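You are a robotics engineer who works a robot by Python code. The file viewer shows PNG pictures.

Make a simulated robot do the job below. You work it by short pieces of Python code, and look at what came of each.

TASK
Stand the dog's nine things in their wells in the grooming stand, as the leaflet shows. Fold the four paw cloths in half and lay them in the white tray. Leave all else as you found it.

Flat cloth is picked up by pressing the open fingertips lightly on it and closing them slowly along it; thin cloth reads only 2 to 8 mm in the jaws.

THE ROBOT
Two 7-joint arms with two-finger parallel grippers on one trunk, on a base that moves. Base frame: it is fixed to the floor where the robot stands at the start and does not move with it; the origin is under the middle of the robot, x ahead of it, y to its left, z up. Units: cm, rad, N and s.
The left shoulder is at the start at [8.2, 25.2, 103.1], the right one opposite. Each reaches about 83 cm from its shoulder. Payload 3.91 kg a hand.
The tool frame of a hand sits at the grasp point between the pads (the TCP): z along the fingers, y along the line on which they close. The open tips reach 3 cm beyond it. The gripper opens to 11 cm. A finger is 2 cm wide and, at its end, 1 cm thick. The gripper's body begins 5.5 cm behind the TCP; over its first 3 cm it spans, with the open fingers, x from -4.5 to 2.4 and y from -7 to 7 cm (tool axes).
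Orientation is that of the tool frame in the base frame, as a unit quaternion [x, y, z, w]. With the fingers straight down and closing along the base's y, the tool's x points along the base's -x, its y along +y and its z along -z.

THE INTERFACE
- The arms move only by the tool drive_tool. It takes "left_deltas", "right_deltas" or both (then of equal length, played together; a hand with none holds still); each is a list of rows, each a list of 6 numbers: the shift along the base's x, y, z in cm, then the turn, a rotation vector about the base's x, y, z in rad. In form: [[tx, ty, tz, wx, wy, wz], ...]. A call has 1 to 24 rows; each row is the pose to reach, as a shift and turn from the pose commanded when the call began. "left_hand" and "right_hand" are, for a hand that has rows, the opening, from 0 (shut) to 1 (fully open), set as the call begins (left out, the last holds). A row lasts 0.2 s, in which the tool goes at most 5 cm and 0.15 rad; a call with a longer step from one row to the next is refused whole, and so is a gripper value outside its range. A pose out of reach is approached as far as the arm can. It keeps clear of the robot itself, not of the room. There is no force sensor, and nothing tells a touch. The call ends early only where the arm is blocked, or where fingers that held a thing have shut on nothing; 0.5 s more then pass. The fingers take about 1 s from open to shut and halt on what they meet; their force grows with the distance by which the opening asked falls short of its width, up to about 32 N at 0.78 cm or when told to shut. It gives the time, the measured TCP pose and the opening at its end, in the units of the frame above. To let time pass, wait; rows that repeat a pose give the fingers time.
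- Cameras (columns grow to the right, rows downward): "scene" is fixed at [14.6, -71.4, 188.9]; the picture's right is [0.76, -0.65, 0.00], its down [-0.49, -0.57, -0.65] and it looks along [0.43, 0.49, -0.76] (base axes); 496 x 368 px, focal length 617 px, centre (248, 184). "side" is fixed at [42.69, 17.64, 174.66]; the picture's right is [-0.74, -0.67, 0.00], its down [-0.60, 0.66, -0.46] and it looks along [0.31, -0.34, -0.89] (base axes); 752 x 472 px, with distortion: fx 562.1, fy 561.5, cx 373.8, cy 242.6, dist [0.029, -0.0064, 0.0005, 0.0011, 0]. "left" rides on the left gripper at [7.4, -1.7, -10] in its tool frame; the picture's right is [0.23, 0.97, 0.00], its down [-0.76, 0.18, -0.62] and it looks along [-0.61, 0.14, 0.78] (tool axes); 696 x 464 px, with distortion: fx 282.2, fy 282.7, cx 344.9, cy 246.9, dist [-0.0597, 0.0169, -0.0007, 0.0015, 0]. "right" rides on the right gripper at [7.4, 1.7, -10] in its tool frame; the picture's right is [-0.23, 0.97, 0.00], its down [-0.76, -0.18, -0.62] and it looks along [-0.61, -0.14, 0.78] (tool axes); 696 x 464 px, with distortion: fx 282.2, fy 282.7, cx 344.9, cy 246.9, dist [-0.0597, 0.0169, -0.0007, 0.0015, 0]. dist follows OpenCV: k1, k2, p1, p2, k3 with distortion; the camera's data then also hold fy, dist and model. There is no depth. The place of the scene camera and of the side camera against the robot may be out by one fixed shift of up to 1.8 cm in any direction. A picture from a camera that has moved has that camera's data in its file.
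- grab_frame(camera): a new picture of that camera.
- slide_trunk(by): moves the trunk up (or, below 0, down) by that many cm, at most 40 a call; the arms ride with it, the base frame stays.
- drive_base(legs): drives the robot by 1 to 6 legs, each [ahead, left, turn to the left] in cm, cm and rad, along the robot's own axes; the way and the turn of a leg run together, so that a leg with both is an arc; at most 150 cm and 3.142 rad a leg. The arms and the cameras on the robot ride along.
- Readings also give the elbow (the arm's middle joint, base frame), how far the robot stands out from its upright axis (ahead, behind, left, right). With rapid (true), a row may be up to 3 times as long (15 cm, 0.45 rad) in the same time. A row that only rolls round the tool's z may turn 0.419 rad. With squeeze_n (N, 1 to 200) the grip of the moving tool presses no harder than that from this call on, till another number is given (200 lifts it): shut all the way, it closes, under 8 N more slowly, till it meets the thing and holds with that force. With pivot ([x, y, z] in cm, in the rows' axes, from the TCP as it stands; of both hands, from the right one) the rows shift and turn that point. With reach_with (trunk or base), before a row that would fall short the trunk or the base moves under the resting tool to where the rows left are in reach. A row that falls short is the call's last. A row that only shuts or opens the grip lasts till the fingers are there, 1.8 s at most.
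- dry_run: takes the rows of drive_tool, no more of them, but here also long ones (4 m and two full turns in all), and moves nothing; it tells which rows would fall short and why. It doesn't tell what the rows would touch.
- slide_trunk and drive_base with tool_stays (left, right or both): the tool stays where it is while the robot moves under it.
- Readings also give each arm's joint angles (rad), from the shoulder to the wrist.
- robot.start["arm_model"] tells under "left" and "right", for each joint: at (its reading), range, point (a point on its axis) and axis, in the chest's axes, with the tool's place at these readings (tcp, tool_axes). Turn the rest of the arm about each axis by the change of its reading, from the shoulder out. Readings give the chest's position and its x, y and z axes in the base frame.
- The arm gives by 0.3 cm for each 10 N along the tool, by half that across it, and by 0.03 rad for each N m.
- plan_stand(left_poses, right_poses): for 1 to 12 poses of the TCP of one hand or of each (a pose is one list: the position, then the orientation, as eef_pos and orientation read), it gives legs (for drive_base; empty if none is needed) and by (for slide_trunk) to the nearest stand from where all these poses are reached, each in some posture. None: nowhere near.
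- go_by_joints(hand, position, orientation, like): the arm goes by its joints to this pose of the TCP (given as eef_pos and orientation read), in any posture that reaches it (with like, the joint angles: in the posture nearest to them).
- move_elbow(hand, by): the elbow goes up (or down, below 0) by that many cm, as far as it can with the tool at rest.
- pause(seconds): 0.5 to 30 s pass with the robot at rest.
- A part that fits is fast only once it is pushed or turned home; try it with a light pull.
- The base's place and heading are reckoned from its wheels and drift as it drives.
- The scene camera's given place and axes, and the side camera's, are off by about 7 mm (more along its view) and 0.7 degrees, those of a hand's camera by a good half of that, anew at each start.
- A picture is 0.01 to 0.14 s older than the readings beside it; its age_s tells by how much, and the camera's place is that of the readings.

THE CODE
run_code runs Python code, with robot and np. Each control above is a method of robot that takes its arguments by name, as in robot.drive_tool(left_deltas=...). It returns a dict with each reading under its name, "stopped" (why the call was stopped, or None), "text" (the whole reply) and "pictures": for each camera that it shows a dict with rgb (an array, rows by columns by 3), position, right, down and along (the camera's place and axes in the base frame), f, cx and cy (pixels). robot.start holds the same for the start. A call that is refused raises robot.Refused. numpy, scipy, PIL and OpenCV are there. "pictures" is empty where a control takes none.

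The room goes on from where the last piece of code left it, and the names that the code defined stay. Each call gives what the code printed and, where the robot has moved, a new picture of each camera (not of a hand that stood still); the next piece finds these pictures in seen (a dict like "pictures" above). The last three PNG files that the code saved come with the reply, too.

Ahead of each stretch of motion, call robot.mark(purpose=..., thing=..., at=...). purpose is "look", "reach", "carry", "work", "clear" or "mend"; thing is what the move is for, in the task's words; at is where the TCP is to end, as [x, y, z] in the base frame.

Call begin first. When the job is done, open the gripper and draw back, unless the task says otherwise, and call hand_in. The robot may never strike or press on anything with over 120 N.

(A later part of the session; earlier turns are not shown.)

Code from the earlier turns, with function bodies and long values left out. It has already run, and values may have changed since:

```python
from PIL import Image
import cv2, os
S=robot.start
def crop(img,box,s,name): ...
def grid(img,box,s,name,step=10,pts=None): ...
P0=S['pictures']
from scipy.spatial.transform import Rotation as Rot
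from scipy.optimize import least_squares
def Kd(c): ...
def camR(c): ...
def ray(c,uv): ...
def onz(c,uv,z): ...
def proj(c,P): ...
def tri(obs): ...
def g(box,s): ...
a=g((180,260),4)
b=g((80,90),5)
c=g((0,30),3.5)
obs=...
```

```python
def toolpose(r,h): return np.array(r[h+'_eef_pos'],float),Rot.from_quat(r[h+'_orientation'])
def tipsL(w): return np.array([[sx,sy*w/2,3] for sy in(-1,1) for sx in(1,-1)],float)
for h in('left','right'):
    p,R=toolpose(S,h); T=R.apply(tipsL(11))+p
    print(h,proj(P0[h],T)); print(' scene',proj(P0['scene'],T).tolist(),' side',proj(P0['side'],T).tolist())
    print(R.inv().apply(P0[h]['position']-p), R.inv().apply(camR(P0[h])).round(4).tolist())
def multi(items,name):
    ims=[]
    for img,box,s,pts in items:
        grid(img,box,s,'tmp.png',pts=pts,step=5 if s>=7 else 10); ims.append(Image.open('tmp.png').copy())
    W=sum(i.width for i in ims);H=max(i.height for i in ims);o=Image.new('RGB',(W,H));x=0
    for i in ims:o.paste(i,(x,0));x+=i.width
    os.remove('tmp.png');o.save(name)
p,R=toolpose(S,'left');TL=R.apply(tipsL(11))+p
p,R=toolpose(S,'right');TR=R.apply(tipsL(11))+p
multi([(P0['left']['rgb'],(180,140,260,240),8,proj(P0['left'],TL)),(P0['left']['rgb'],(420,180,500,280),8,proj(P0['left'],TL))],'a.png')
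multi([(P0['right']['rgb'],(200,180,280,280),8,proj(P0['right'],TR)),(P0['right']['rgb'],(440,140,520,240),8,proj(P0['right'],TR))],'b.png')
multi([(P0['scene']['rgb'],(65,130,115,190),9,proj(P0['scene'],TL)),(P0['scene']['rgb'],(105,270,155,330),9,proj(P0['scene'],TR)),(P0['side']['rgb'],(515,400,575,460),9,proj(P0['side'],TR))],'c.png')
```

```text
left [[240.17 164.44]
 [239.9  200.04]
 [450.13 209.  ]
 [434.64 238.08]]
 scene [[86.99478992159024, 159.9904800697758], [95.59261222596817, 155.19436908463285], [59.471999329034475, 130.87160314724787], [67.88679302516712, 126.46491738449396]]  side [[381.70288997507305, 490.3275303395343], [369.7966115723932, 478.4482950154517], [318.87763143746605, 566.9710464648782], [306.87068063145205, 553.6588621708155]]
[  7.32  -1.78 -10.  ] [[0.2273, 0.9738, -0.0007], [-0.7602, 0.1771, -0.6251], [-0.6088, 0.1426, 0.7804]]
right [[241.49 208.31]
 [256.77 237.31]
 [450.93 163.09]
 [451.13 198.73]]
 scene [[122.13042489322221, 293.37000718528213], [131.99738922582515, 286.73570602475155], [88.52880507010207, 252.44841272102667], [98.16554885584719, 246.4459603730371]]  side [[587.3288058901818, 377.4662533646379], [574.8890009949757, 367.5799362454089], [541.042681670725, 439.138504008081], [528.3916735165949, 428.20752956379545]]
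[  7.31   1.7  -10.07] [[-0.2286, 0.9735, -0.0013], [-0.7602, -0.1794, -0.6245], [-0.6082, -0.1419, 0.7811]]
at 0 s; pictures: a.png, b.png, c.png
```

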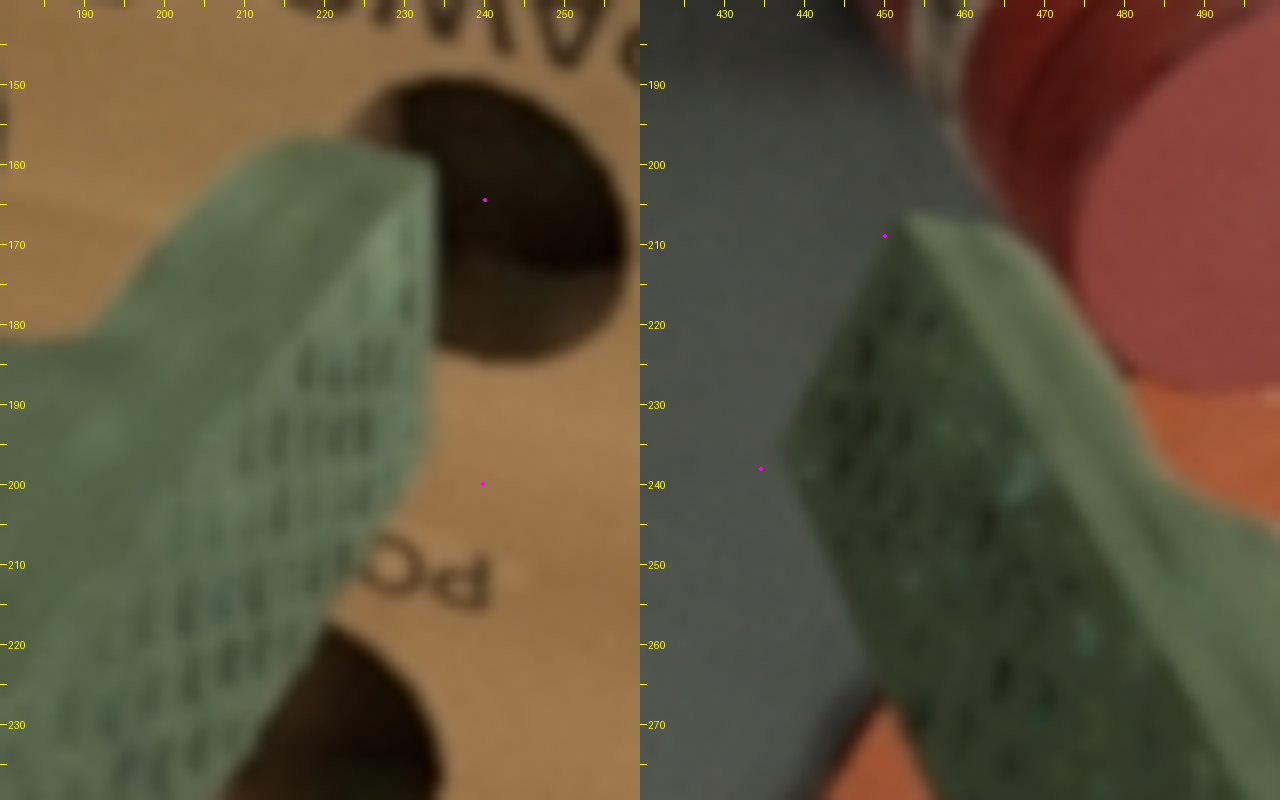

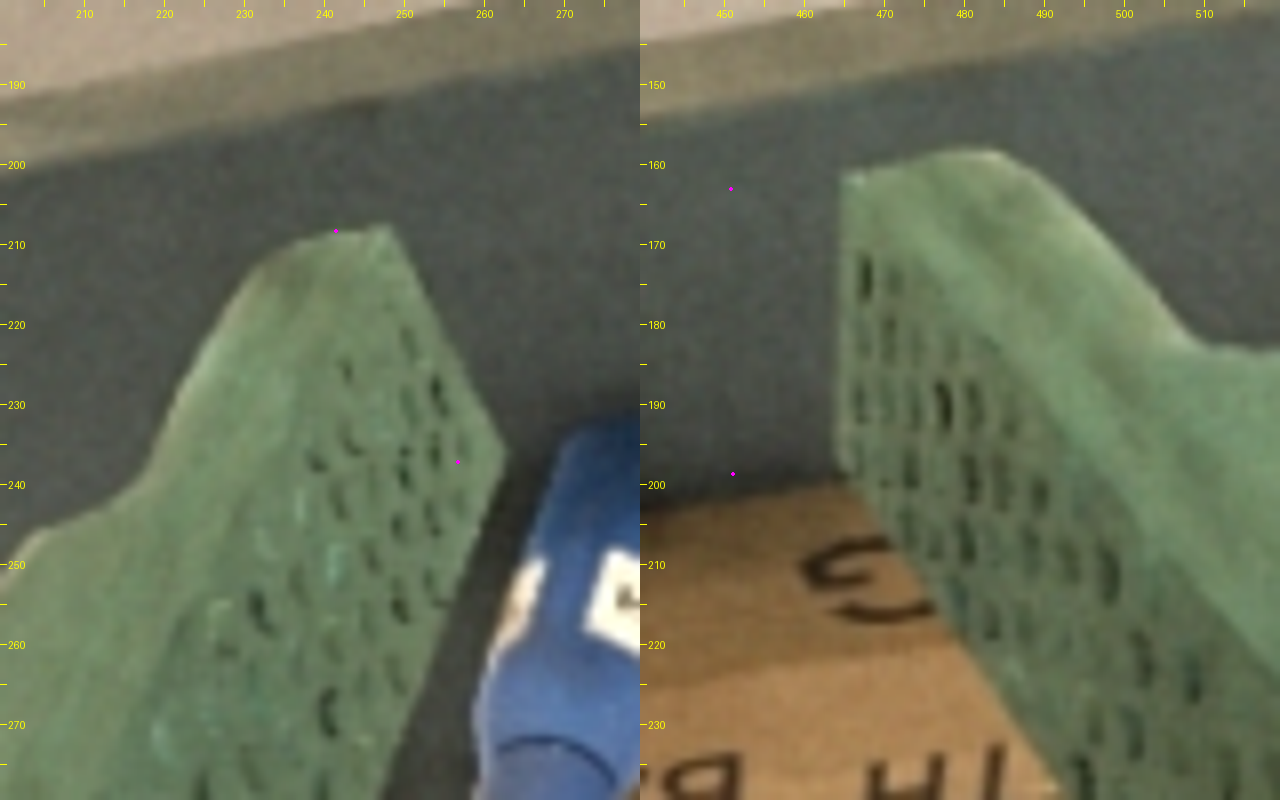

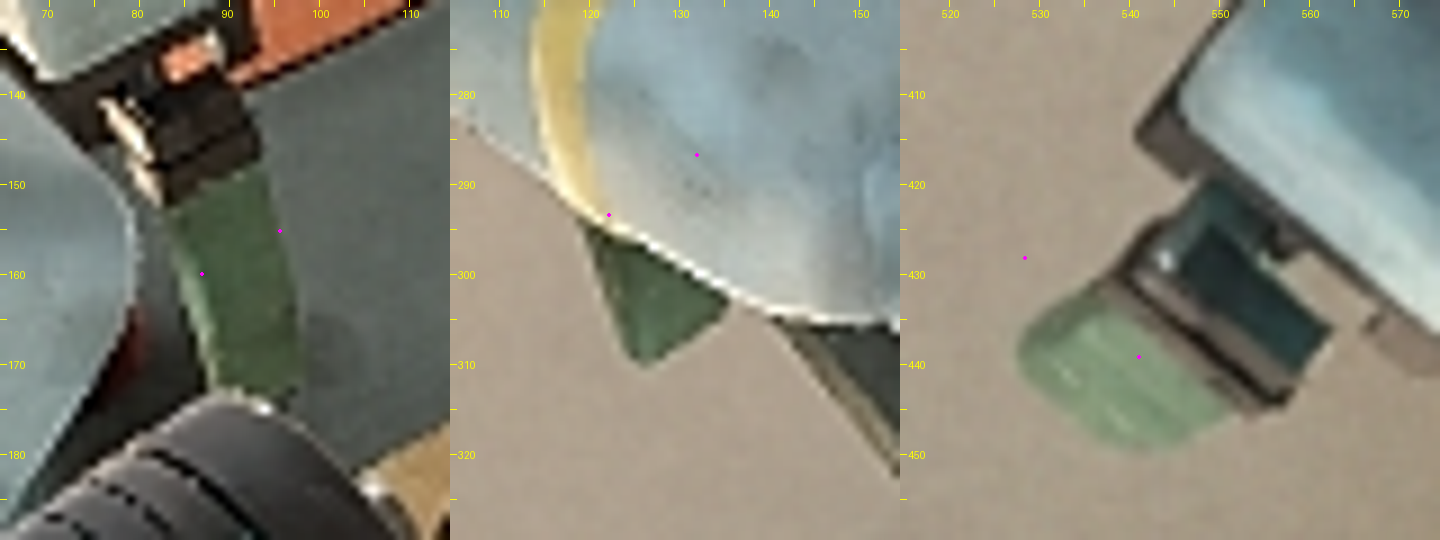

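```python
from scipy.ndimage import map_coordinates, gaussian_filter
class BA:
    def __init__(s): s.p={};s.mu={};s.sg={};s.res={}
    def add(s,n,v,sg):
        v=np.atleast_1d(np.array(v,float))
        if n not in s.p: s.p[n]=v.copy();s.mu[n]=v.copy();s.sg[n]=np.ones_like(v)*np.array(sg,float)
    def solve(s,free=None,verbose=True):
        names=list(s.p) if free is None else free
        sz=[len(s.p[n]) for n in names];ix=np.cumsum([0]+sz)
        def f(x):
            for i,n in enumerate(names): s.p[n]=x[ix[i]:ix[i+1]]
            _cc.clear()
            out=[(s.p[n]-s.mu[n])/s.sg[n] for n in names]
            for k,fn in s.res.items():
                r=np.ravel(fn()); out.append(np.sign(r)*np.sqrt(8*(np.sqrt(1+r*r/4)-1)))
            return np.concatenate(out)
        x0=np.concatenate([s.p[n] for n in names]);sc=np.concatenate([np.minimum(s.sg[n],1) for n in names])
        o=least_squares(f,x0,x_scale=sc,max_nfev=25);f(o.x)
        C=np.linalg.inv(o.jac.T@o.jac);sd=np.sqrt(np.diag(C));s.sd={n:sd[ix[i]:ix[i+1]] for i,n in enumerate(names)}
        if verbose: print('cost',round(o.cost,1),'n',len(o.fun),{k:round(float(np.sqrt(np.mean(np.ravel(fn())**2))),1) for k,fn in s.res.items() if np.sqrt(np.mean(np.ravel(fn())**2))>1.3})
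B=BA();_cc={};PICS={}
for n in('scene','side'): B.add('cam_'+n,np.zeros(6),[1.3]*3+[0.008]*3)
for n in('left','right'): B.add('cam_'+n,np.zeros(6),[0.25]*3+[0.005]*3); B.add('arm_'+n,np.zeros(3),0.2)
def addpic(key,name,pic,tool=None):
    PICS[key]=dict(name=name,pic=pic,tool=tool)
    if name in('left','right'): B.add('e_'+key,np.zeros(6),[0.12]*3+[0.003]*3)
def corr(pic,name,e=None,arm=True):
    d=B.p['cam_'+name];R=camR(pic);u,_,vt=np.linalg.svd(R);R=u@vt
    pos=np.array(pic['position'],float)+R.T@d[:3];R=cv2.Rodrigues(d[3:].copy())[0]@R
    if name in('left','right') and arm: pos=pos+B.p['arm_'+name]
    if e is not None:
        pos=pos+e[:3];R=R@cv2.Rodrigues(e[3:].copy())[0].T
    c=dict(pic);c.update(position=pos,right=R[0],down=R[1],along=R[2]);return c
def C(key):
    if key not in _cc:
        q=PICS[key];_cc[key]=corr(q['pic'],q['name'],B.p.get('e_'+key))
    return _cc[key]
for n in P0: addpic(n+'0',n,P0[n],toolpose(S,n) if n in('left','right') else None)
# nominal hand camera in tool frame
def nomcam(h):
    s=1 if h=='left' else -1
    c=dict(P0[h]);c.update(position=np.array([7.35,-1.73*s,-10.03]),right=np.array([0.228*s,0.9737,0]),down=np.array([-0.7602,0.178*s,-0.6248]),along=np.array([-0.6085,0.1423*s,0.7807]));return c
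NOM={h:nomcam(h) for h in('left','right')}
def toolcam(h): return corr(NOM[h],h,arm=False)
B.add('fing',[0,3,1.0],[0.15,0.15,0.05]) # extra half gap, tip z, half width
def tipsM(w):
    f=B.p['fing'];return np.array([[sx*f[2],sy*(w/2+f[0]),f[1]] for sy in(-1,1) for sx in(1,-1)],float)
B.res['tipL']=lambda:(proj(toolcam('left'),tipsM(11))-np.array([(234,159.5),(233.5,196),(452.7,205.5),(436.8,235.5)]))/1.0
B.res['tipR']=lambda:(proj(toolcam('right'),tipsM(11))-np.array([(248,207.5),(262.7,236),(464.5,161),(464,197)]))/1.0
B.add('zs',85.3,5);B.add('zt',81.5,5)
W0={'shampoo':(61,15,2.8),'powder':(60.6,6.3,2.45),'oil':(60.3,-2.6,2.2),'treats':(60,-12,2.9),'ears':(52,17,1.6),'paws':(51.5,10,1.9),'teeth':(51.2,3,1.5),'bags':(51.1,-4.2,2.1),'nose':(50.9,-11.3,1.7)}
for k,v in W0.items(): B.add('w_'+k,v,[5,5,1])
def wellP(k): return np.r_[B.p['w_'+k][:2],B.p['zs']]
def addpt(name,key,uv,z,sg=1.0,init=None):
    # z: name of a height parameter or None for a free point
    if name not in B.p:
        _cc.clear();p=onz(C(key),uv,B.p[z][0] if z else init);B.add(name,p[:2] if z else p,10)
    B.res[name+'@'+key]=lambda:(proj(C(key),np.r_[B.p[name],B.p[z]] if z else B.p[name])[0]-uv)/sg
for k,o in obs.items():
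    for n,uv in o.items():
        if k in W0: B.res['w_'+k+'@'+n+'0']=(lambda k=k,n=n,uv=uv:(proj(C(n+'0'),wellP(k))[0]-uv)/(1.5 if n in('left','right') else 0.6))
        else: addpt(k,n+'0',uv,'zs',0.8)
r_=g((130,150),2.5);l_=g((340,100),3.5);s_=g((0,0),4.5)
addpt('c_nl','right0',r_(1376,91),'zs');addpt('c_nl','left0',c(1277,408),'zs')
addpt('c_nl','right0',r_(1376,91),'zs')
B.res['c_nl_b']=lambda:np.r_[proj(C('right0'),np.r_[B.p['c_nl'],B.p['zt']])[0]-r_(1287,50),proj(C('left0'),np.r_[B.p['c_nl'],B.p['zt']])[0]-c(1266,361)]/1.5
B.res['c_nr_b']=lambda:(proj(C('right0'),np.r_[B.p['c_nr'],B.p['zt']])[0]-r_(501,184))/1.5
B.res['c_fr_b']=lambda:(proj(C('scene0'),np.r_[B.p['c_fr'],B.p['zt']])[0]-b(889,871))/1
B.add('zc',81.8,5);B.res['zc']=lambda:(B.p['zc']-B.p['zt']-0.3)/0.15
addpt('blue_fr','left0',l_(818,798),'zc',1.5);addpt('blue_fr','scene0',s_(364,271),'zc')
addpt('blue_fl','left0',l_(1138,874),'zc',1.5);addpt('blue_fl','scene0',s_(205,86),'zc')
addpt('red_nl','left0',l_(1086,912),'zc',2);addpt('red_nl','scene0',s_(254,54),'zc')
addpt('beige_fr','scene0',s_(1048,295),'zc');addpt('beige_fr','side0',(31,367),'zc',1.5)
B.solve()
for n in B.p: print(n,B.p[n].round(3) if 'cam' not in n else np.r_[B.p[n][:3],np.degrees(B.p[n][3:])],B.sd[n])
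```

```text
cost 12.9 n 194 {'c_nr@right0': 1.5}
cam_scene [-0.4  -1.6  -0.11 -0.39 -0.02 -0.27] [0.74 0.69 0.96 0.   0.   0.  ]
cam_side [-0.15 -0.63 -0.83 -0.13  0.03 -0.07] [0.62 0.67 0.58 0.01 0.01 0.  ]
cam_left [ 0.01  0.15  0.24 -0.01 -0.06 -0.22] [0.06 0.1  0.16 0.   0.   0.  ]
arm_left [-0.01 -0.09 -0.1 ] [0.17 0.18 0.17]
cam_right [-0.48  0.13  0.02 -0.03  0.1   0.16] [0.08 0.1  0.16 0.   0.   0.  ]
arm_right [-0.01  0.06  0.05] [0.17 0.18 0.17]
e_right0 [-0.    0.02  0.02 -0.    0.    0.  ] [0.11 0.12 0.11 0.   0.   0.  ]
e_left0 [-0.01 -0.03 -0.04  0.    0.   -0.  ] [0.11 0.12 0.11 0.   0.   0.  ]
fing [0.16 3.02 1.  ] [0.07 0.13 0.02]
zs [85.13] [0.35]
zt [80.98] [0.4]
w_shampoo [60.88 15.65  2.8 ] [0.32 0.23 1.  ]
w_powder [60.62  6.73  2.45] [0.32 0.21 1.  ]
w_oil [60.35 -2.21  2.2 ] [0.32 0.22 1.  ]
w_treats [ 60.03 -11.19   2.9 ] [0.32 0.24 1.  ]
w_ears [52.29 16.8   1.6 ] [0.28 0.23 1.  ]
w_paws [52.04  9.69  1.9 ] [0.28 0.22 1.  ]
w_teeth [51.8   2.53  1.5 ] [0.27 0.2  1.  ]
w_bags [51.62 -4.62  2.1 ] [0.27 0.21 1.  ]
w_nose [ 51.42 -11.8    1.7 ] [0.28 0.24 1.  ]
c_fl [65.3 20.5] [0.36 0.25]
c_fr [ 64.22 -16.25] [0.35 0.27]
c_nr [ 46.13 -15.6 ] [0.26 0.25]
c_nl [47.47 20.93] [0.24 0.24]
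zc [81.3] [0.42]
blue_fr [71.83 68.16] [0.54 0.77]
blue_fl [74.27 93.06] [0.62 1.08]
red_nl [78.64 94.2 ] [0.67 1.1 ]
beige_fr [102.73  37.85] [0.7  0.48]
at 0 s; pictures: none, as the robot has not moved
```

```python
def circ(c,r,z,n=48,a0=0,a1=2*np.pi):
    t=np.linspace(a0,a1,n,endpoint=False);return np.c_[c[0]+r*np.cos(t),c[1]+r*np.sin(t),np.full(n,z)]
def onzN(c,uv,z):
    K,d=Kd(c);n=cv2.undistortPointsIter(np.array(uv,float)[:,None,:],K,d,None,None,(3,20,1e-7))[:,0]
    v=np.c_[n,np.ones(len(n))]@camR(c);o=np.array(c['position']);return o+v*((z-o[2])/v[:,2])[:,None]
def well_edges(cam,ctr,r,z,span=0.5,n=48):
    img=cam['rgb'].astype(float);G=[gaussian_filter(img[...,i],0.6) for i in range(3)]
    out=[];rr=np.linspace(r-span,r+span,41)
    for t in np.linspace(0,2*np.pi,n,endpoint=False):
        P=np.c_[ctr[0]+rr*np.cos(t),ctr[1]+rr*np.sin(t),np.full(len(rr),z)];uv=proj(cam,P)
        if uv.min()<2 or uv[:,0].max()>img.shape[1]-3 or uv[:,1].max()>img.shape[0]-3: continue
        v=np.array([map_coordinates(g_,[uv[:,1],uv[:,0]],order=1) for g_ in G])
        dv=np.gradient(gaussian_filter(v[0],1.2));i=int(np.argmax(dv))
        if i<3 or i>37: continue
        o=v[:,-3:].mean(1);inn=v[:,:3].mean(1)
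        if not(o[0]>o[1]*1.1 and o[1]>o[2]*1.2 and o[0]>85 and o[0]<o[1]*1.6 and o[0]-inn[0]>20 and inn[0]>=inn[1]*0.95): continue
        den=dv[i-1]-2*dv[i]+dv[i+1];k=i+(0.5*(dv[i-1]-dv[i+1])/den if den else 0)
        out.append([np.interp(k,np.arange(41),uv[:,0]),np.interp(k,np.arange(41),uv[:,1])])
    return np.array(out)
def add_well_edges(key,ks=None,span=0.5,minn=14):
    _cc.clear();cam=C(key);al=[]
    for k in ks or W0:
        w=B.p['w_'+k];Q=(wellP(k)-cam['position'])@camR(cam).T
        if Q[2]<=0 or np.hypot(Q[0],Q[1])/Q[2]>1.7: continue
        E=well_edges(cam,w[:2],w[2],B.p['zs'][0],span)
        if len(E)<minn: continue
        al.append(E);sc=cam['f']/Q[2]*0.8
        B.res.pop('w_'+k+'@'+key,None)
        B.res['we_'+k+'@'+key]=(lambda k=k,E=E,sc=sc:(np.linalg.norm(onzN(C(key),E,B.p['zs'][0])[:,:2]-B.p['w_'+k][:2],axis=1)-B.p['w_'+k][2])*sc/0.8)
    return np.vstack(al) if al else np.zeros((0,2))
EE={k:add_well_edges(k) for k in PICS}
B.solve()
for n in B.p:
    if n[:2] in('w_','zs','zt'): print(n,B.p[n],B.sd[n])
multi([(P0['side']['rgb'],(240,270,510,472),3,EE['side0']),(P0['left']['rgb'],(0,80,400,300),2,EE['left0'])],'a.png')
multi([(P0['side']['rgb'],(400,155,585,345),7,None)],'b.png')
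multi([(P0['scene']['rgb'],(225,230,390,368),8,None)],'c.png')
```

```text
cost 74.7 n 1333 {'c_nr@right0': 2.2, 'we_paws@scene0': 1.4}
zs [85.24] [0.33]
zt [81.08] [0.38]
w_shampoo [60.76 15.52  2.67] [0.3  0.2  0.02]
w_powder [60.49  6.63  2.43] [0.29 0.18 0.02]
w_oil [60.22 -2.25  2.18] [0.29 0.18 0.02]
w_treats [ 59.94 -11.15   2.88] [0.3  0.21 0.03]
w_ears [52.18 16.69  1.59] [0.25 0.2  0.02]
w_paws [51.96  9.62  1.83] [0.25 0.18 0.02]
w_teeth [51.75  2.48  1.44] [0.25 0.17 0.02]
w_bags [51.53 -4.63  2.04] [0.25 0.18 0.02]
w_nose [ 51.33 -11.74   1.7 ] [0.25 0.21 0.02]
at 0 s; pictures: a.png, b.png, c.png
```

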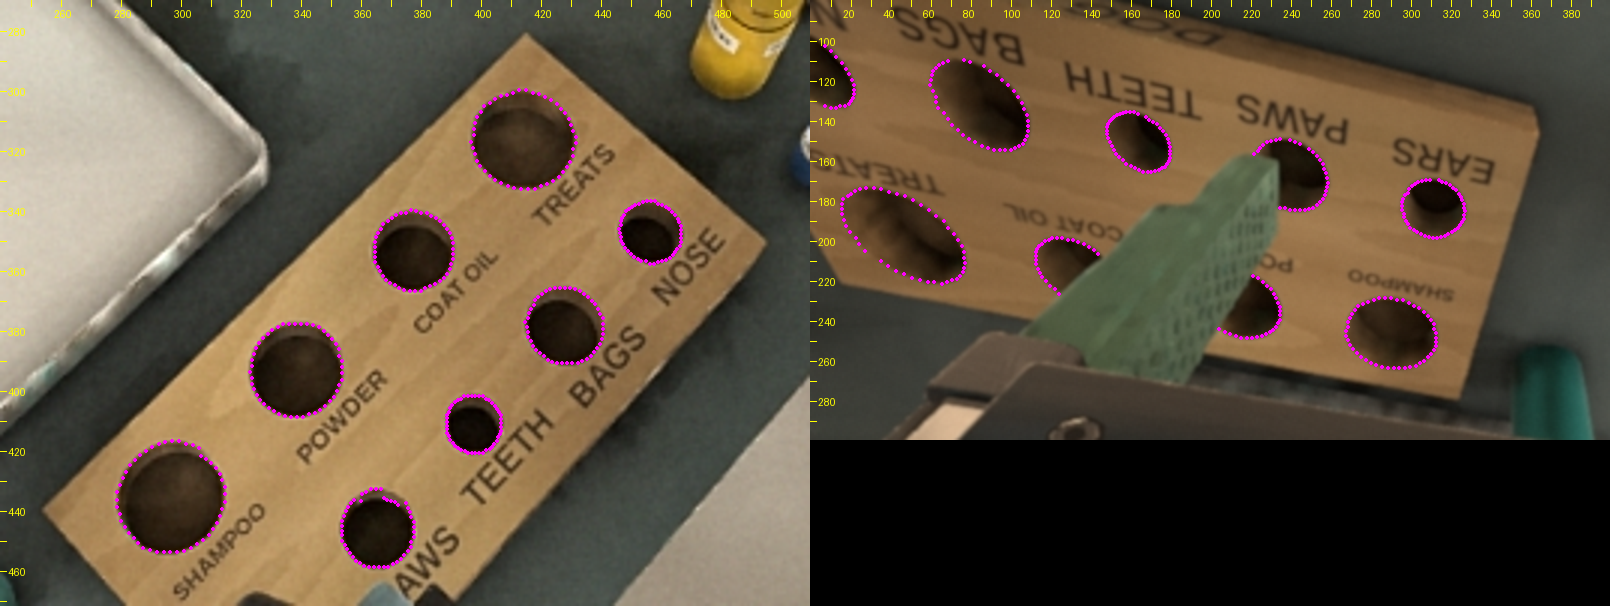

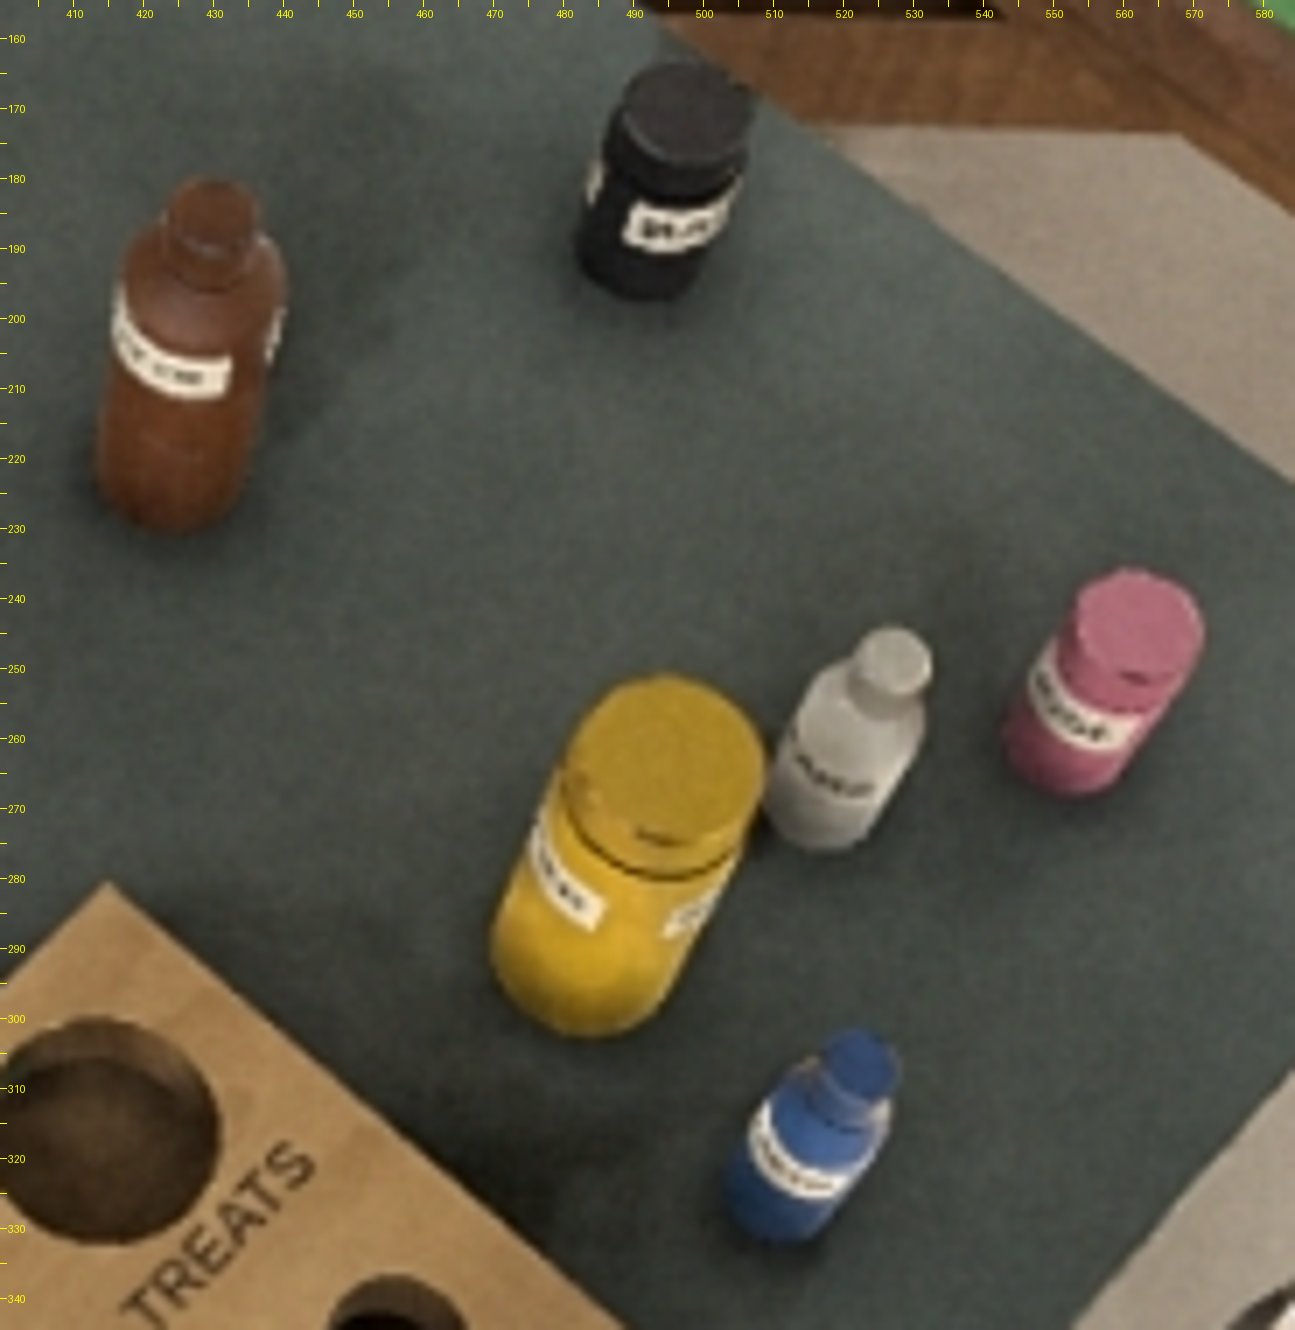

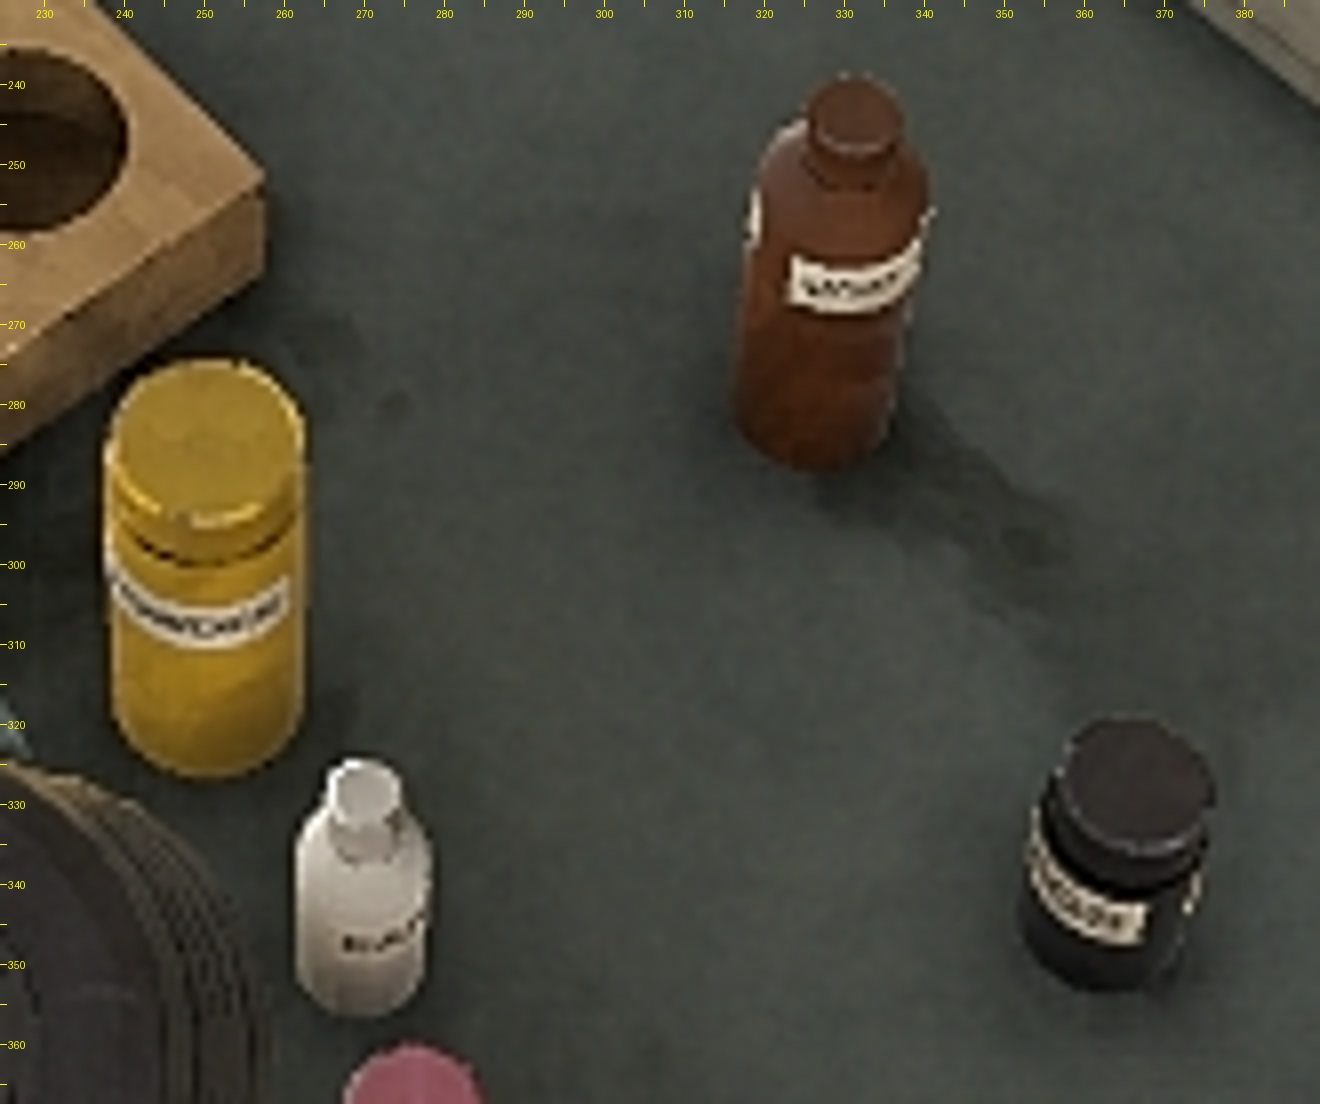

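```python
d_=g((400,155),7);e_=g((225,230),8)
RB={'shampoo':2.5,'powder':2.25,'oil':2.0,'treats':2.7,'ears':1.4,'paws':1.65,'teeth':1.25,'bags':1.85,'nose':1.5}
tops={'oil':{'side0':d_(213,215),'scene0':e_(856,115)},
'bags':{'side0':d_(686,114),'scene0':e_(1139,783)},
'powder':{'side0':d_(668,758),'scene0':e_(209,441)},
'ears':{'side0':d_(895,661),'scene0':e_(365,790)},
'nose':{'side0':d_(1138,624),'right0':r_(80,382)},
'teeth':{'side0':d_(862,1064),'right0':r_(339,346)},
'shampoo':{'side0':a(100,820),'scene0':b(288,84)},
'treats':{'left0':l_(577,359)},
'paws':{'scene0':s_(1120,177)}}
bases={'oil':{'side0':d_(170,467),'scene0':e_(813,408)},'bags':{'side0':d_(640,243),'scene0':e_(1101,920)},
'powder':{'side0':d_(579,950),'scene0':e_(208,693)},'ears':{'side0':d_(821,800),'scene0':e_(360,963)},'nose':{'side0':d_(1064,737)},'teeth':{'side0':d_(775,1195)},
'shampoo':{'scene0':s_(657,678)},'treats':{'left0':l_(455,225)},'paws':{'side0':(17,345)}}
_cc.clear()
for k in tops:
    key,uv=list(bases[k].items())[0];p=onz(C(key),uv,81.08)
    B.add('b_'+k,[p[0],p[1],9],10)
    for key,uv in tops[k].items(): B.res[f'bt_{k}@{key}']=(lambda k=k,key=key,uv=uv:(proj(C(key),B.p['b_'+k]+[0,0,B.p['zt'][0]])[0]-uv)/(0.7 if key[0]=='s' else 1.5))
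    for key,uv in bases[k].items(): B.res[f'bb_{k}@{key}']=(lambda k=k,key=key,uv=uv:(proj(C(key),np.r_[B.p['b_'+k][:2],B.p['zt']])[0]-uv)/(1.0 if key[0]=='s' else 3))
B.solve()
for n in B.p:
    if n[:2] in('b_','zs','zt'): print(n,B.p[n],B.sd[n])
def botpts(k,xy=None,z0=None,n=24):
    b_=B.p['b_'+k];xy=b_[:2] if xy is None else xy;z0=B.p['zt'][0] if z0 is None else z0
    return np.vstack([circ(xy,RB[k],z0,n),circ(xy,RB[k]*(0.55 if k in('shampoo','oil','ears','teeth') else 0.97),z0+b_[2],n)])
allb=np.vstack([botpts(k) for k in RB])
multi([(P0['side']['rgb'],(0,290,70,380),7,proj(C('side0'),allb)),(P0['scene']['rgb'],(220,20,280,90),8,proj(C('scene0'),allb)),(P0['scene']['rgb'],(115,90,175,170),8,proj(C('scene0'),allb))],'a.png')
multi([(P0['left']['rgb'],(330,120,560,320),3.5,proj(C('left0'),allb)),(P0['right']['rgb'],(130,210,330,330),3.5,proj(C('right0'),allb))],'b.png')
def ortho(cam,z,x0,x1,y0,y1,s=8):
    xs=np.arange(x1,x0,-1/s);ys=np.arange(y1,y0,-1/s);X,Y=np.meshgrid(xs,ys,indexing='ij')
    P=np.c_[X.ravel(),Y.ravel(),np.full(X.size,z)];Q=(P-cam['position'])@camR(cam).T
    uv=proj(cam,P);bad=(Q[:,2]<=0)|(np.hypot(Q[:,0],Q[:,1])>1.9*Q[:,2]);uv[bad]=-10
    return cv2.remap(cam['rgb'],uv[:,0].reshape(X.shape).astype('f4'),uv[:,1].reshape(X.shape).astype('f4'),cv2.INTER_CUBIC)
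def orthoimg(cam,z,x0,x1,y0,y1,s=8,step=5,pts=None):
    from PIL import ImageDraw
    im=Image.fromarray(ortho(cam,z,x0,x1,y0,y1,s));d=ImageDraw.Draw(im,'RGBA')
    for x in range(int(np.ceil(x0/step)*step),int(x1)+1,step):
        d.line([(0,(x1-x)*s),(im.width,(x1-x)*s)],fill=(0,255,255,50));d.text((2,(x1-x)*s-5),str(x),fill=(255,255,0))
    for y in range(int(np.ceil(y0/step)*step),int(y1)+1,step):
        d.line([((y1-y)*s,0),((y1-y)*s,im.height)],fill=(0,255,255,50));d.text(((y1-y)*s-6,2),str(y),fill=(255,255,0))
    if pts is not None:
        for p in pts: X=(y1-p[1])*s;Y=(x1-p[0])*s;d.ellipse([X-1.5,Y-1.5,X+1.5,Y+1.5],fill=(255,0,255))
    return im
orthoimg(C('scene0'),81.3,30,120,-55,105,9).save('c.png')
```

```text
cost 79.0 n 1418 {'c_nr@right0': 2.1, 'we_paws@scene0': 1.4}
zs [85.26] [0.32]
zt [81.06] [0.36]
b_oil [ 71.73 -28.47  12.61] [0.38 0.32 0.22]
b_bags [ 66.63 -42.98   6.57] [0.37 0.41 0.22]
b_powder [ 54.73 -24.57  11.5 ] [0.28 0.29 0.23]
b_ears [ 52.7  -32.18   8.19] [0.28 0.33 0.22]
b_nose [ 48.97 -38.2    6.29] [0.28 0.41 0.26]
b_teeth [ 47.14 -22.67   8.64] [0.25 0.29 0.26]
b_shampoo [65.05 26.49 14.46] [0.34 0.27 0.3 ]
b_treats [47.76 33.61  8.66] [0.32 0.46 0.5 ]
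b_paws [107.53  36.96   7.14] [0.67 0.41 0.34]
at 0 s; pictures: a.png, b.png, c.png
```

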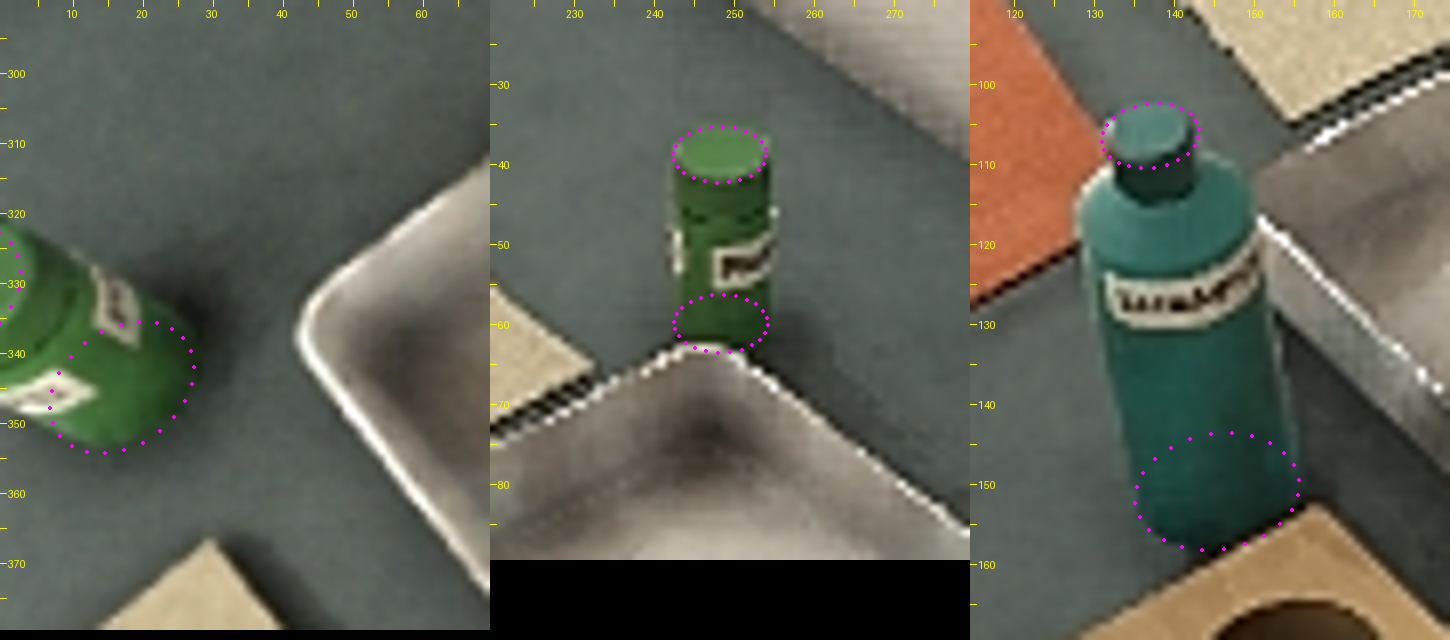

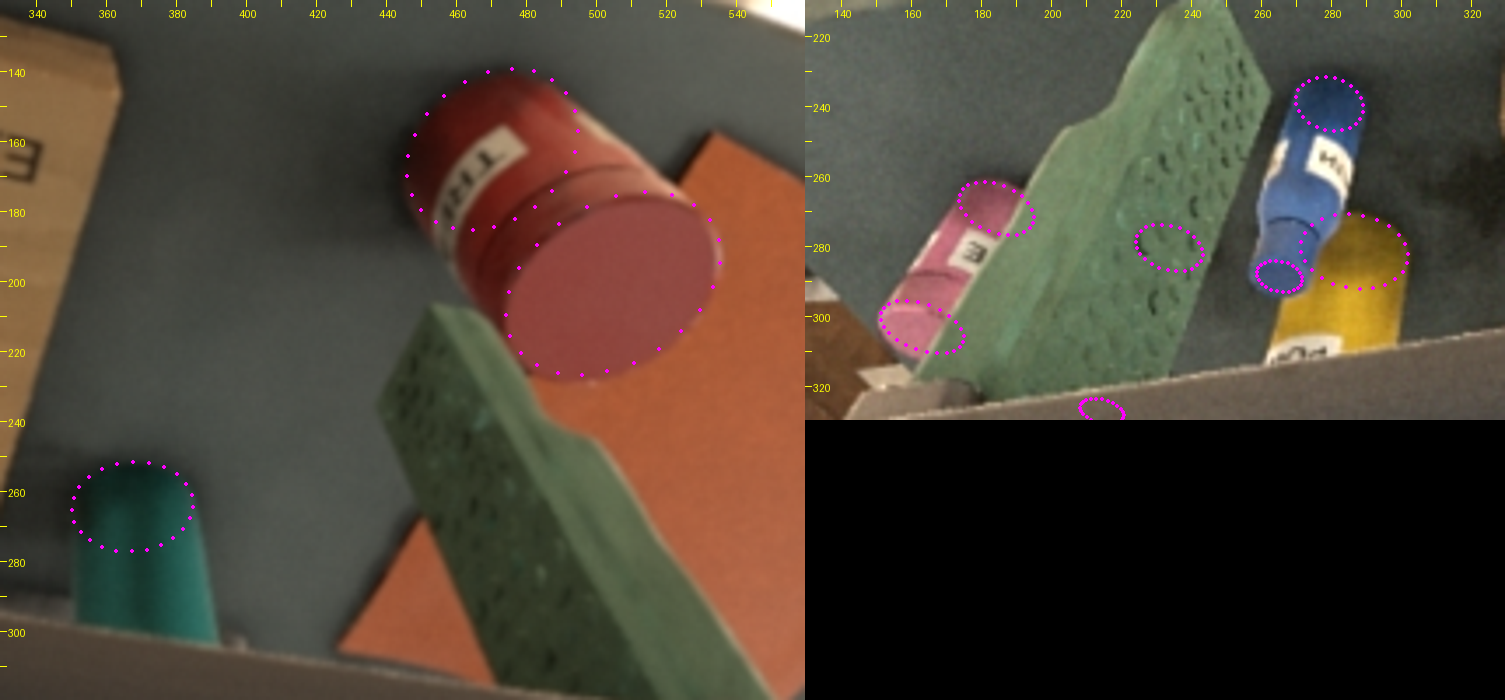

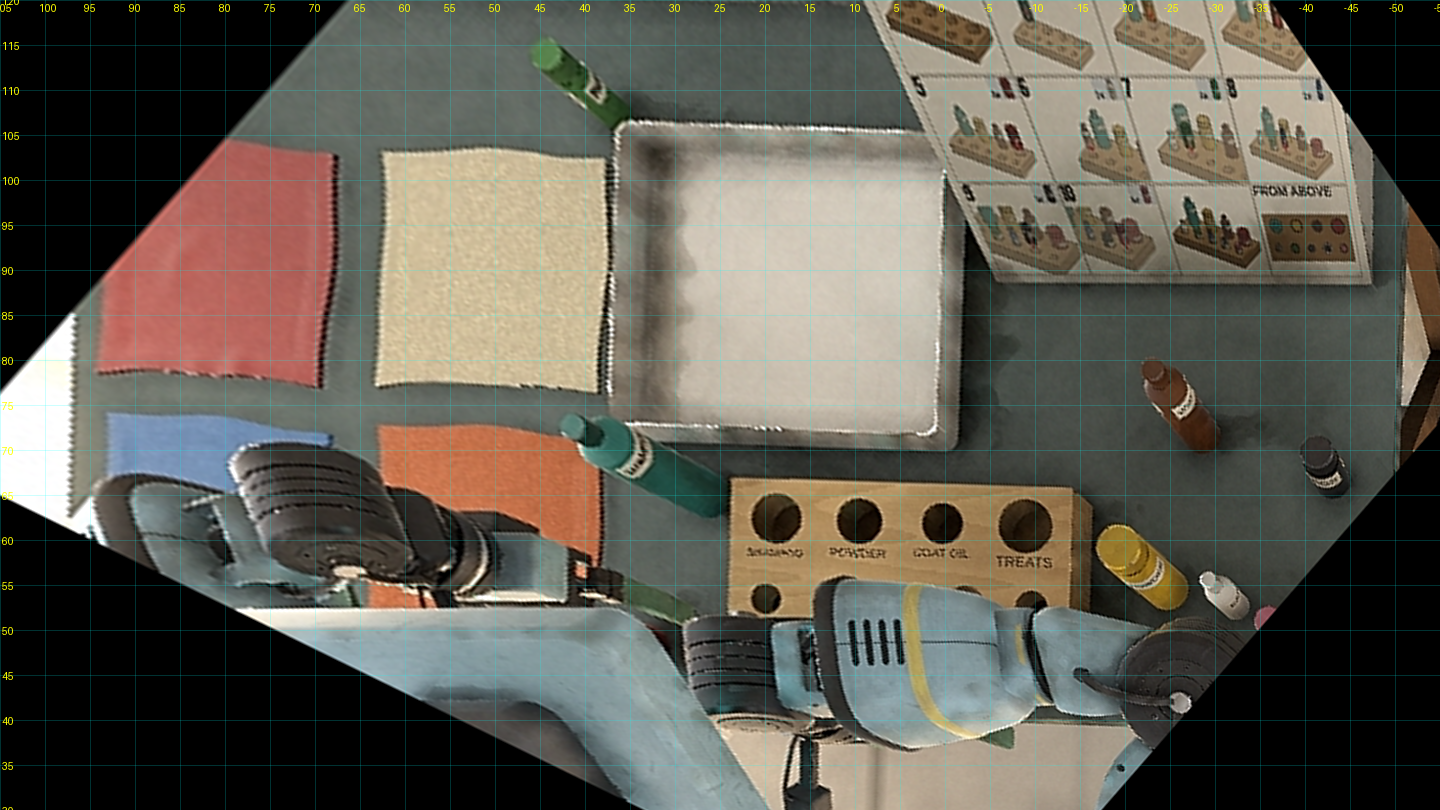

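```python
DOWN=Rot.from_quat([0,1,0,0])
def ori(yaw=0,pitch=0,roll=0):
    # yaw about z; pitch>0: fingers point forward (hand's own ahead)
    return Rot.from_euler('z',yaw,degrees=True)*Rot.from_euler('y',-pitch,degrees=True)*Rot.from_euler('x',roll,degrees=True)*DOWN
CMD={h:toolpose(S,h) for h in('left','right')}
def row(h,p,R): return np.r_[np.array(p)-CMD[h][0],(R*CMD[h][1].inv()).as_rotvec()].tolist()
def dry(h,poses):
    r=robot.dry_run(**{h+'_deltas':[row(h,p,R) for p,R in poses]});print(h,r['text']);return r
def pose7(p,R): return list(map(float,p))+R.as_quat().tolist()
dry('left',[((65,26.5,101),ori()),((65,26.5,91),ori()),((60.8,15.5,97),ori()),((47.8,33.6,100),ori()),((47.8,33.6,88),ori()),((47.8,33.6,100),ori()),((50,0,100),ori()),((60,-11,98),ori()),((60,-11,89),ori())])
dry('right',[((54.7,-24.6,100),ori()),((54.7,-24.6,89),ori()),((60.5,6.6,98),ori()),((71.7,-28.5,100),ori()),((71.7,-28.5,89),ori()),((52.2,16.7,98),ori()),((52.2,16.7,89),ori()),((66.6,-43,95),ori()),((66.6,-43,87),ori())])
for p,R in [((107.5,37,87.5),ori()),((107.5,37,87.5),ori(0,20)),((103,50,84),ori()),((103,82,84),ori())]:
    print(p,robot.plan_stand(left_poses=[pose7(p,R)])['text'])
dry('left',[((107.5,37,87.5),ori())])
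```

```text
left left hand would fall short: row 8, 9 (row 8: the arm would meet the robot's body; short by 4.6 cm and 0.0 rad; no clear posture reaches the last pose from here; it does with the base 10.0 cm ahead and 0.0 to the left; it does with the tool turned by [0.0, -0.262, 0.0] rad about the base axes; with reach_with the robot looks for a place from which the rows are in reach)
right right hand would fall short: row 3, 4, 5, 6, 7 (row 3: the arm would meet the robot's body; short by 0.9 cm and 0.0 rad; another posture of the arm reaches the last pose; with reach_with the robot looks for a place from which the rows are in reach)
(107.5, 37, 87.5) legs: [[30.0, 15.0, 0.0], [0.0, 0.0, -0.524]]
by: 10.0
(107.5, 37, 87.5) legs: [[30.0, 15.0, 0.0], [0.0, 0.0, -0.524]]
by: 10.0
(103, 50, 84) legs: [[30.0, 30.0, 0.0], [0.0, 0.0, -0.524]]
by: 10.0
(103, 82, 84) legs: [[30.0, 60.0, 0.0], [0.0, 0.0, -0.524]]
by: 10.0
left left hand would fall short: row 1 (row 1: joint 7 at its end (1 is at the shoulder); short by 38.4 cm and 0.0 rad; no clear posture reaches the last pose from here; it does with the base 45.0 cm ahead and 0.0 to the left; with reach_with the robot looks for a place from which the rows are in reach)
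at 0 s; pictures: scene, side
```

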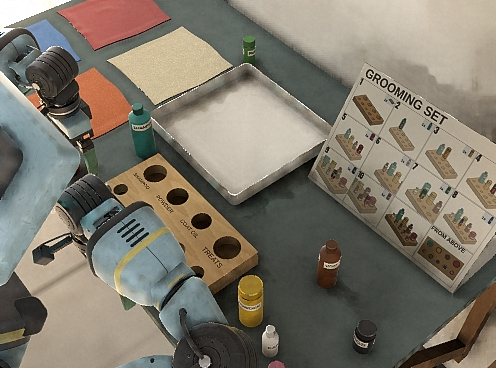

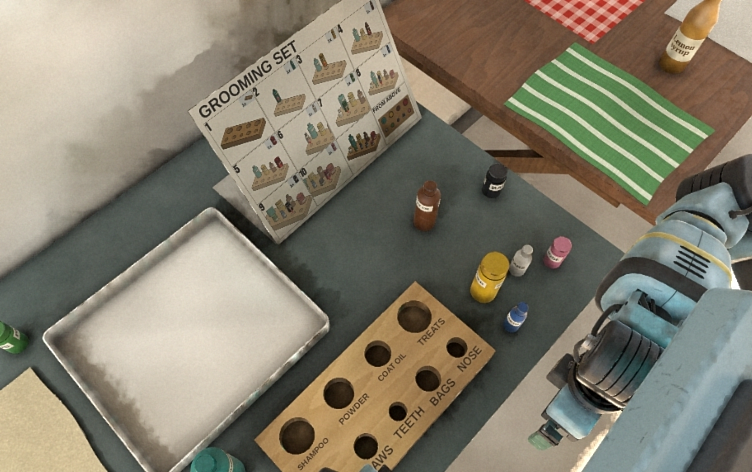

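```python
AM=S['arm_model']
def fk_chest(h,q):
    m=AM[h];R=np.eye(3);t=np.zeros(3);pts=[];axs=[]
    for i in range(7):
        a_=np.array(m['axis'][i]);a_=a_/np.linalg.norm(a_);p=np.array(m['point'][i])
        pts.append(R@p+t);axs.append(R@a_)
        Ri=cv2.Rodrigues(a_*(q[i]-m['at'][i]))[0]
        t=t+R@(p-Ri@p);R=R@Ri
    return R@np.array(m['tcp'])+t,R@np.array(m['tool_axes']).T,np.array(pts),np.array(axs)
def chestT(r): return np.array(r['chest position']),np.array(r['chest axes']).T
cp,cR=chestT(S)
for h in('left','right'):
    p,R,pts,_=fk_chest(h,S[h+'_joint angles']);print(cR@p+cp,(cR@R).round(2).tolist());print(pts@cR.T+cp)
    print(np.linalg.norm(pts[3]-pts[1]),np.linalg.norm(pts[5]-pts[3]),np.linalg.norm(p-pts[5]))
line=np.array([cp+cR@np.array([0,y,z]) for z in range(-50,21,5) for y in(0,)]+[cp+cR@np.array([10,y,z]) for z in range(-50,21,10) for y in(-15,15)])
basec=np.vstack([circ((0,0),32,0,60),circ((0,0),32,25,60)])
multi([(P0['scene']['rgb'],(0,50,200,368),3.5,proj(C('scene0'),np.vstack([line,basec]))),(P0['side']['rgb'],(520,130,752,472),3.3,proj(C('side0'),np.vstack([line,basec])))],'a.png')
print(proj(C('scene0'),line[:15]),proj(C('side0'),line[:15]))
```

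```text
[ 46.15  19.02 101.32] [[-1.0, -0.0, 0.01], [-0.0, 1.0, -0.0], [-0.01, -0.0, -1.0]]
[[  8.2   18.19 103.1 ]
 [  8.2   25.19 103.1 ]
 [ 14.71  32.05 106.31]
 [ 31.79  45.87 114.6 ]
 [ 38.01  38.12 117.23]
 [ 45.97  19.05 120.32]
 [ 46.03  19.05 114.82]]
33.410007706461045 30.868360647350954 19.000928924491472
[ 34.86 -10.76 100.11] [[-1.0, 0.01, 0.01], [0.01, 1.0, 0.0], [-0.01, 0.0, -1.0]]
[[  8.2  -18.21 103.1 ]
 [  8.2  -25.21 103.1 ]
 [ 15.95 -30.75 106.08]
 [ 35.37 -41.22 114.14]
 [ 36.98 -31.39 116.66]
 [ 34.72 -10.76 119.1 ]
 [ 34.76 -10.76 113.6 ]]
33.4126503463935 30.870383917760957 18.994709789723323
[[-145.3   517.07]
 [-140.54  500.19]
 [-135.63  482.72]
 [-130.54  464.64]
 [-125.27  445.9 ]
 [-119.8   426.48]
 [-114.13  406.34]
 [-108.25  385.43]
 [-102.14  363.72]
 [ -95.79  341.14]
 [ -89.18  317.66]
 [ -82.3   293.21]
 [ -75.13  267.74]
 [ -67.66  241.18]
 [ -59.85  213.46]] [[775.71 772.89]
 [774.77 765.62]
 [773.77 757.85]
 [772.69 749.51]
 [771.53 740.56]
 [770.28 730.91]
 [768.93 720.48]
 [767.46 709.17]
 [765.86 696.88]
 [764.11 683.46]
 [762.2  668.75]
 [760.1  652.56]
 [757.77 634.66]
 [755.18 614.76]
 [752.3  592.5 ]]
at 0 s; pictures: a.png
```

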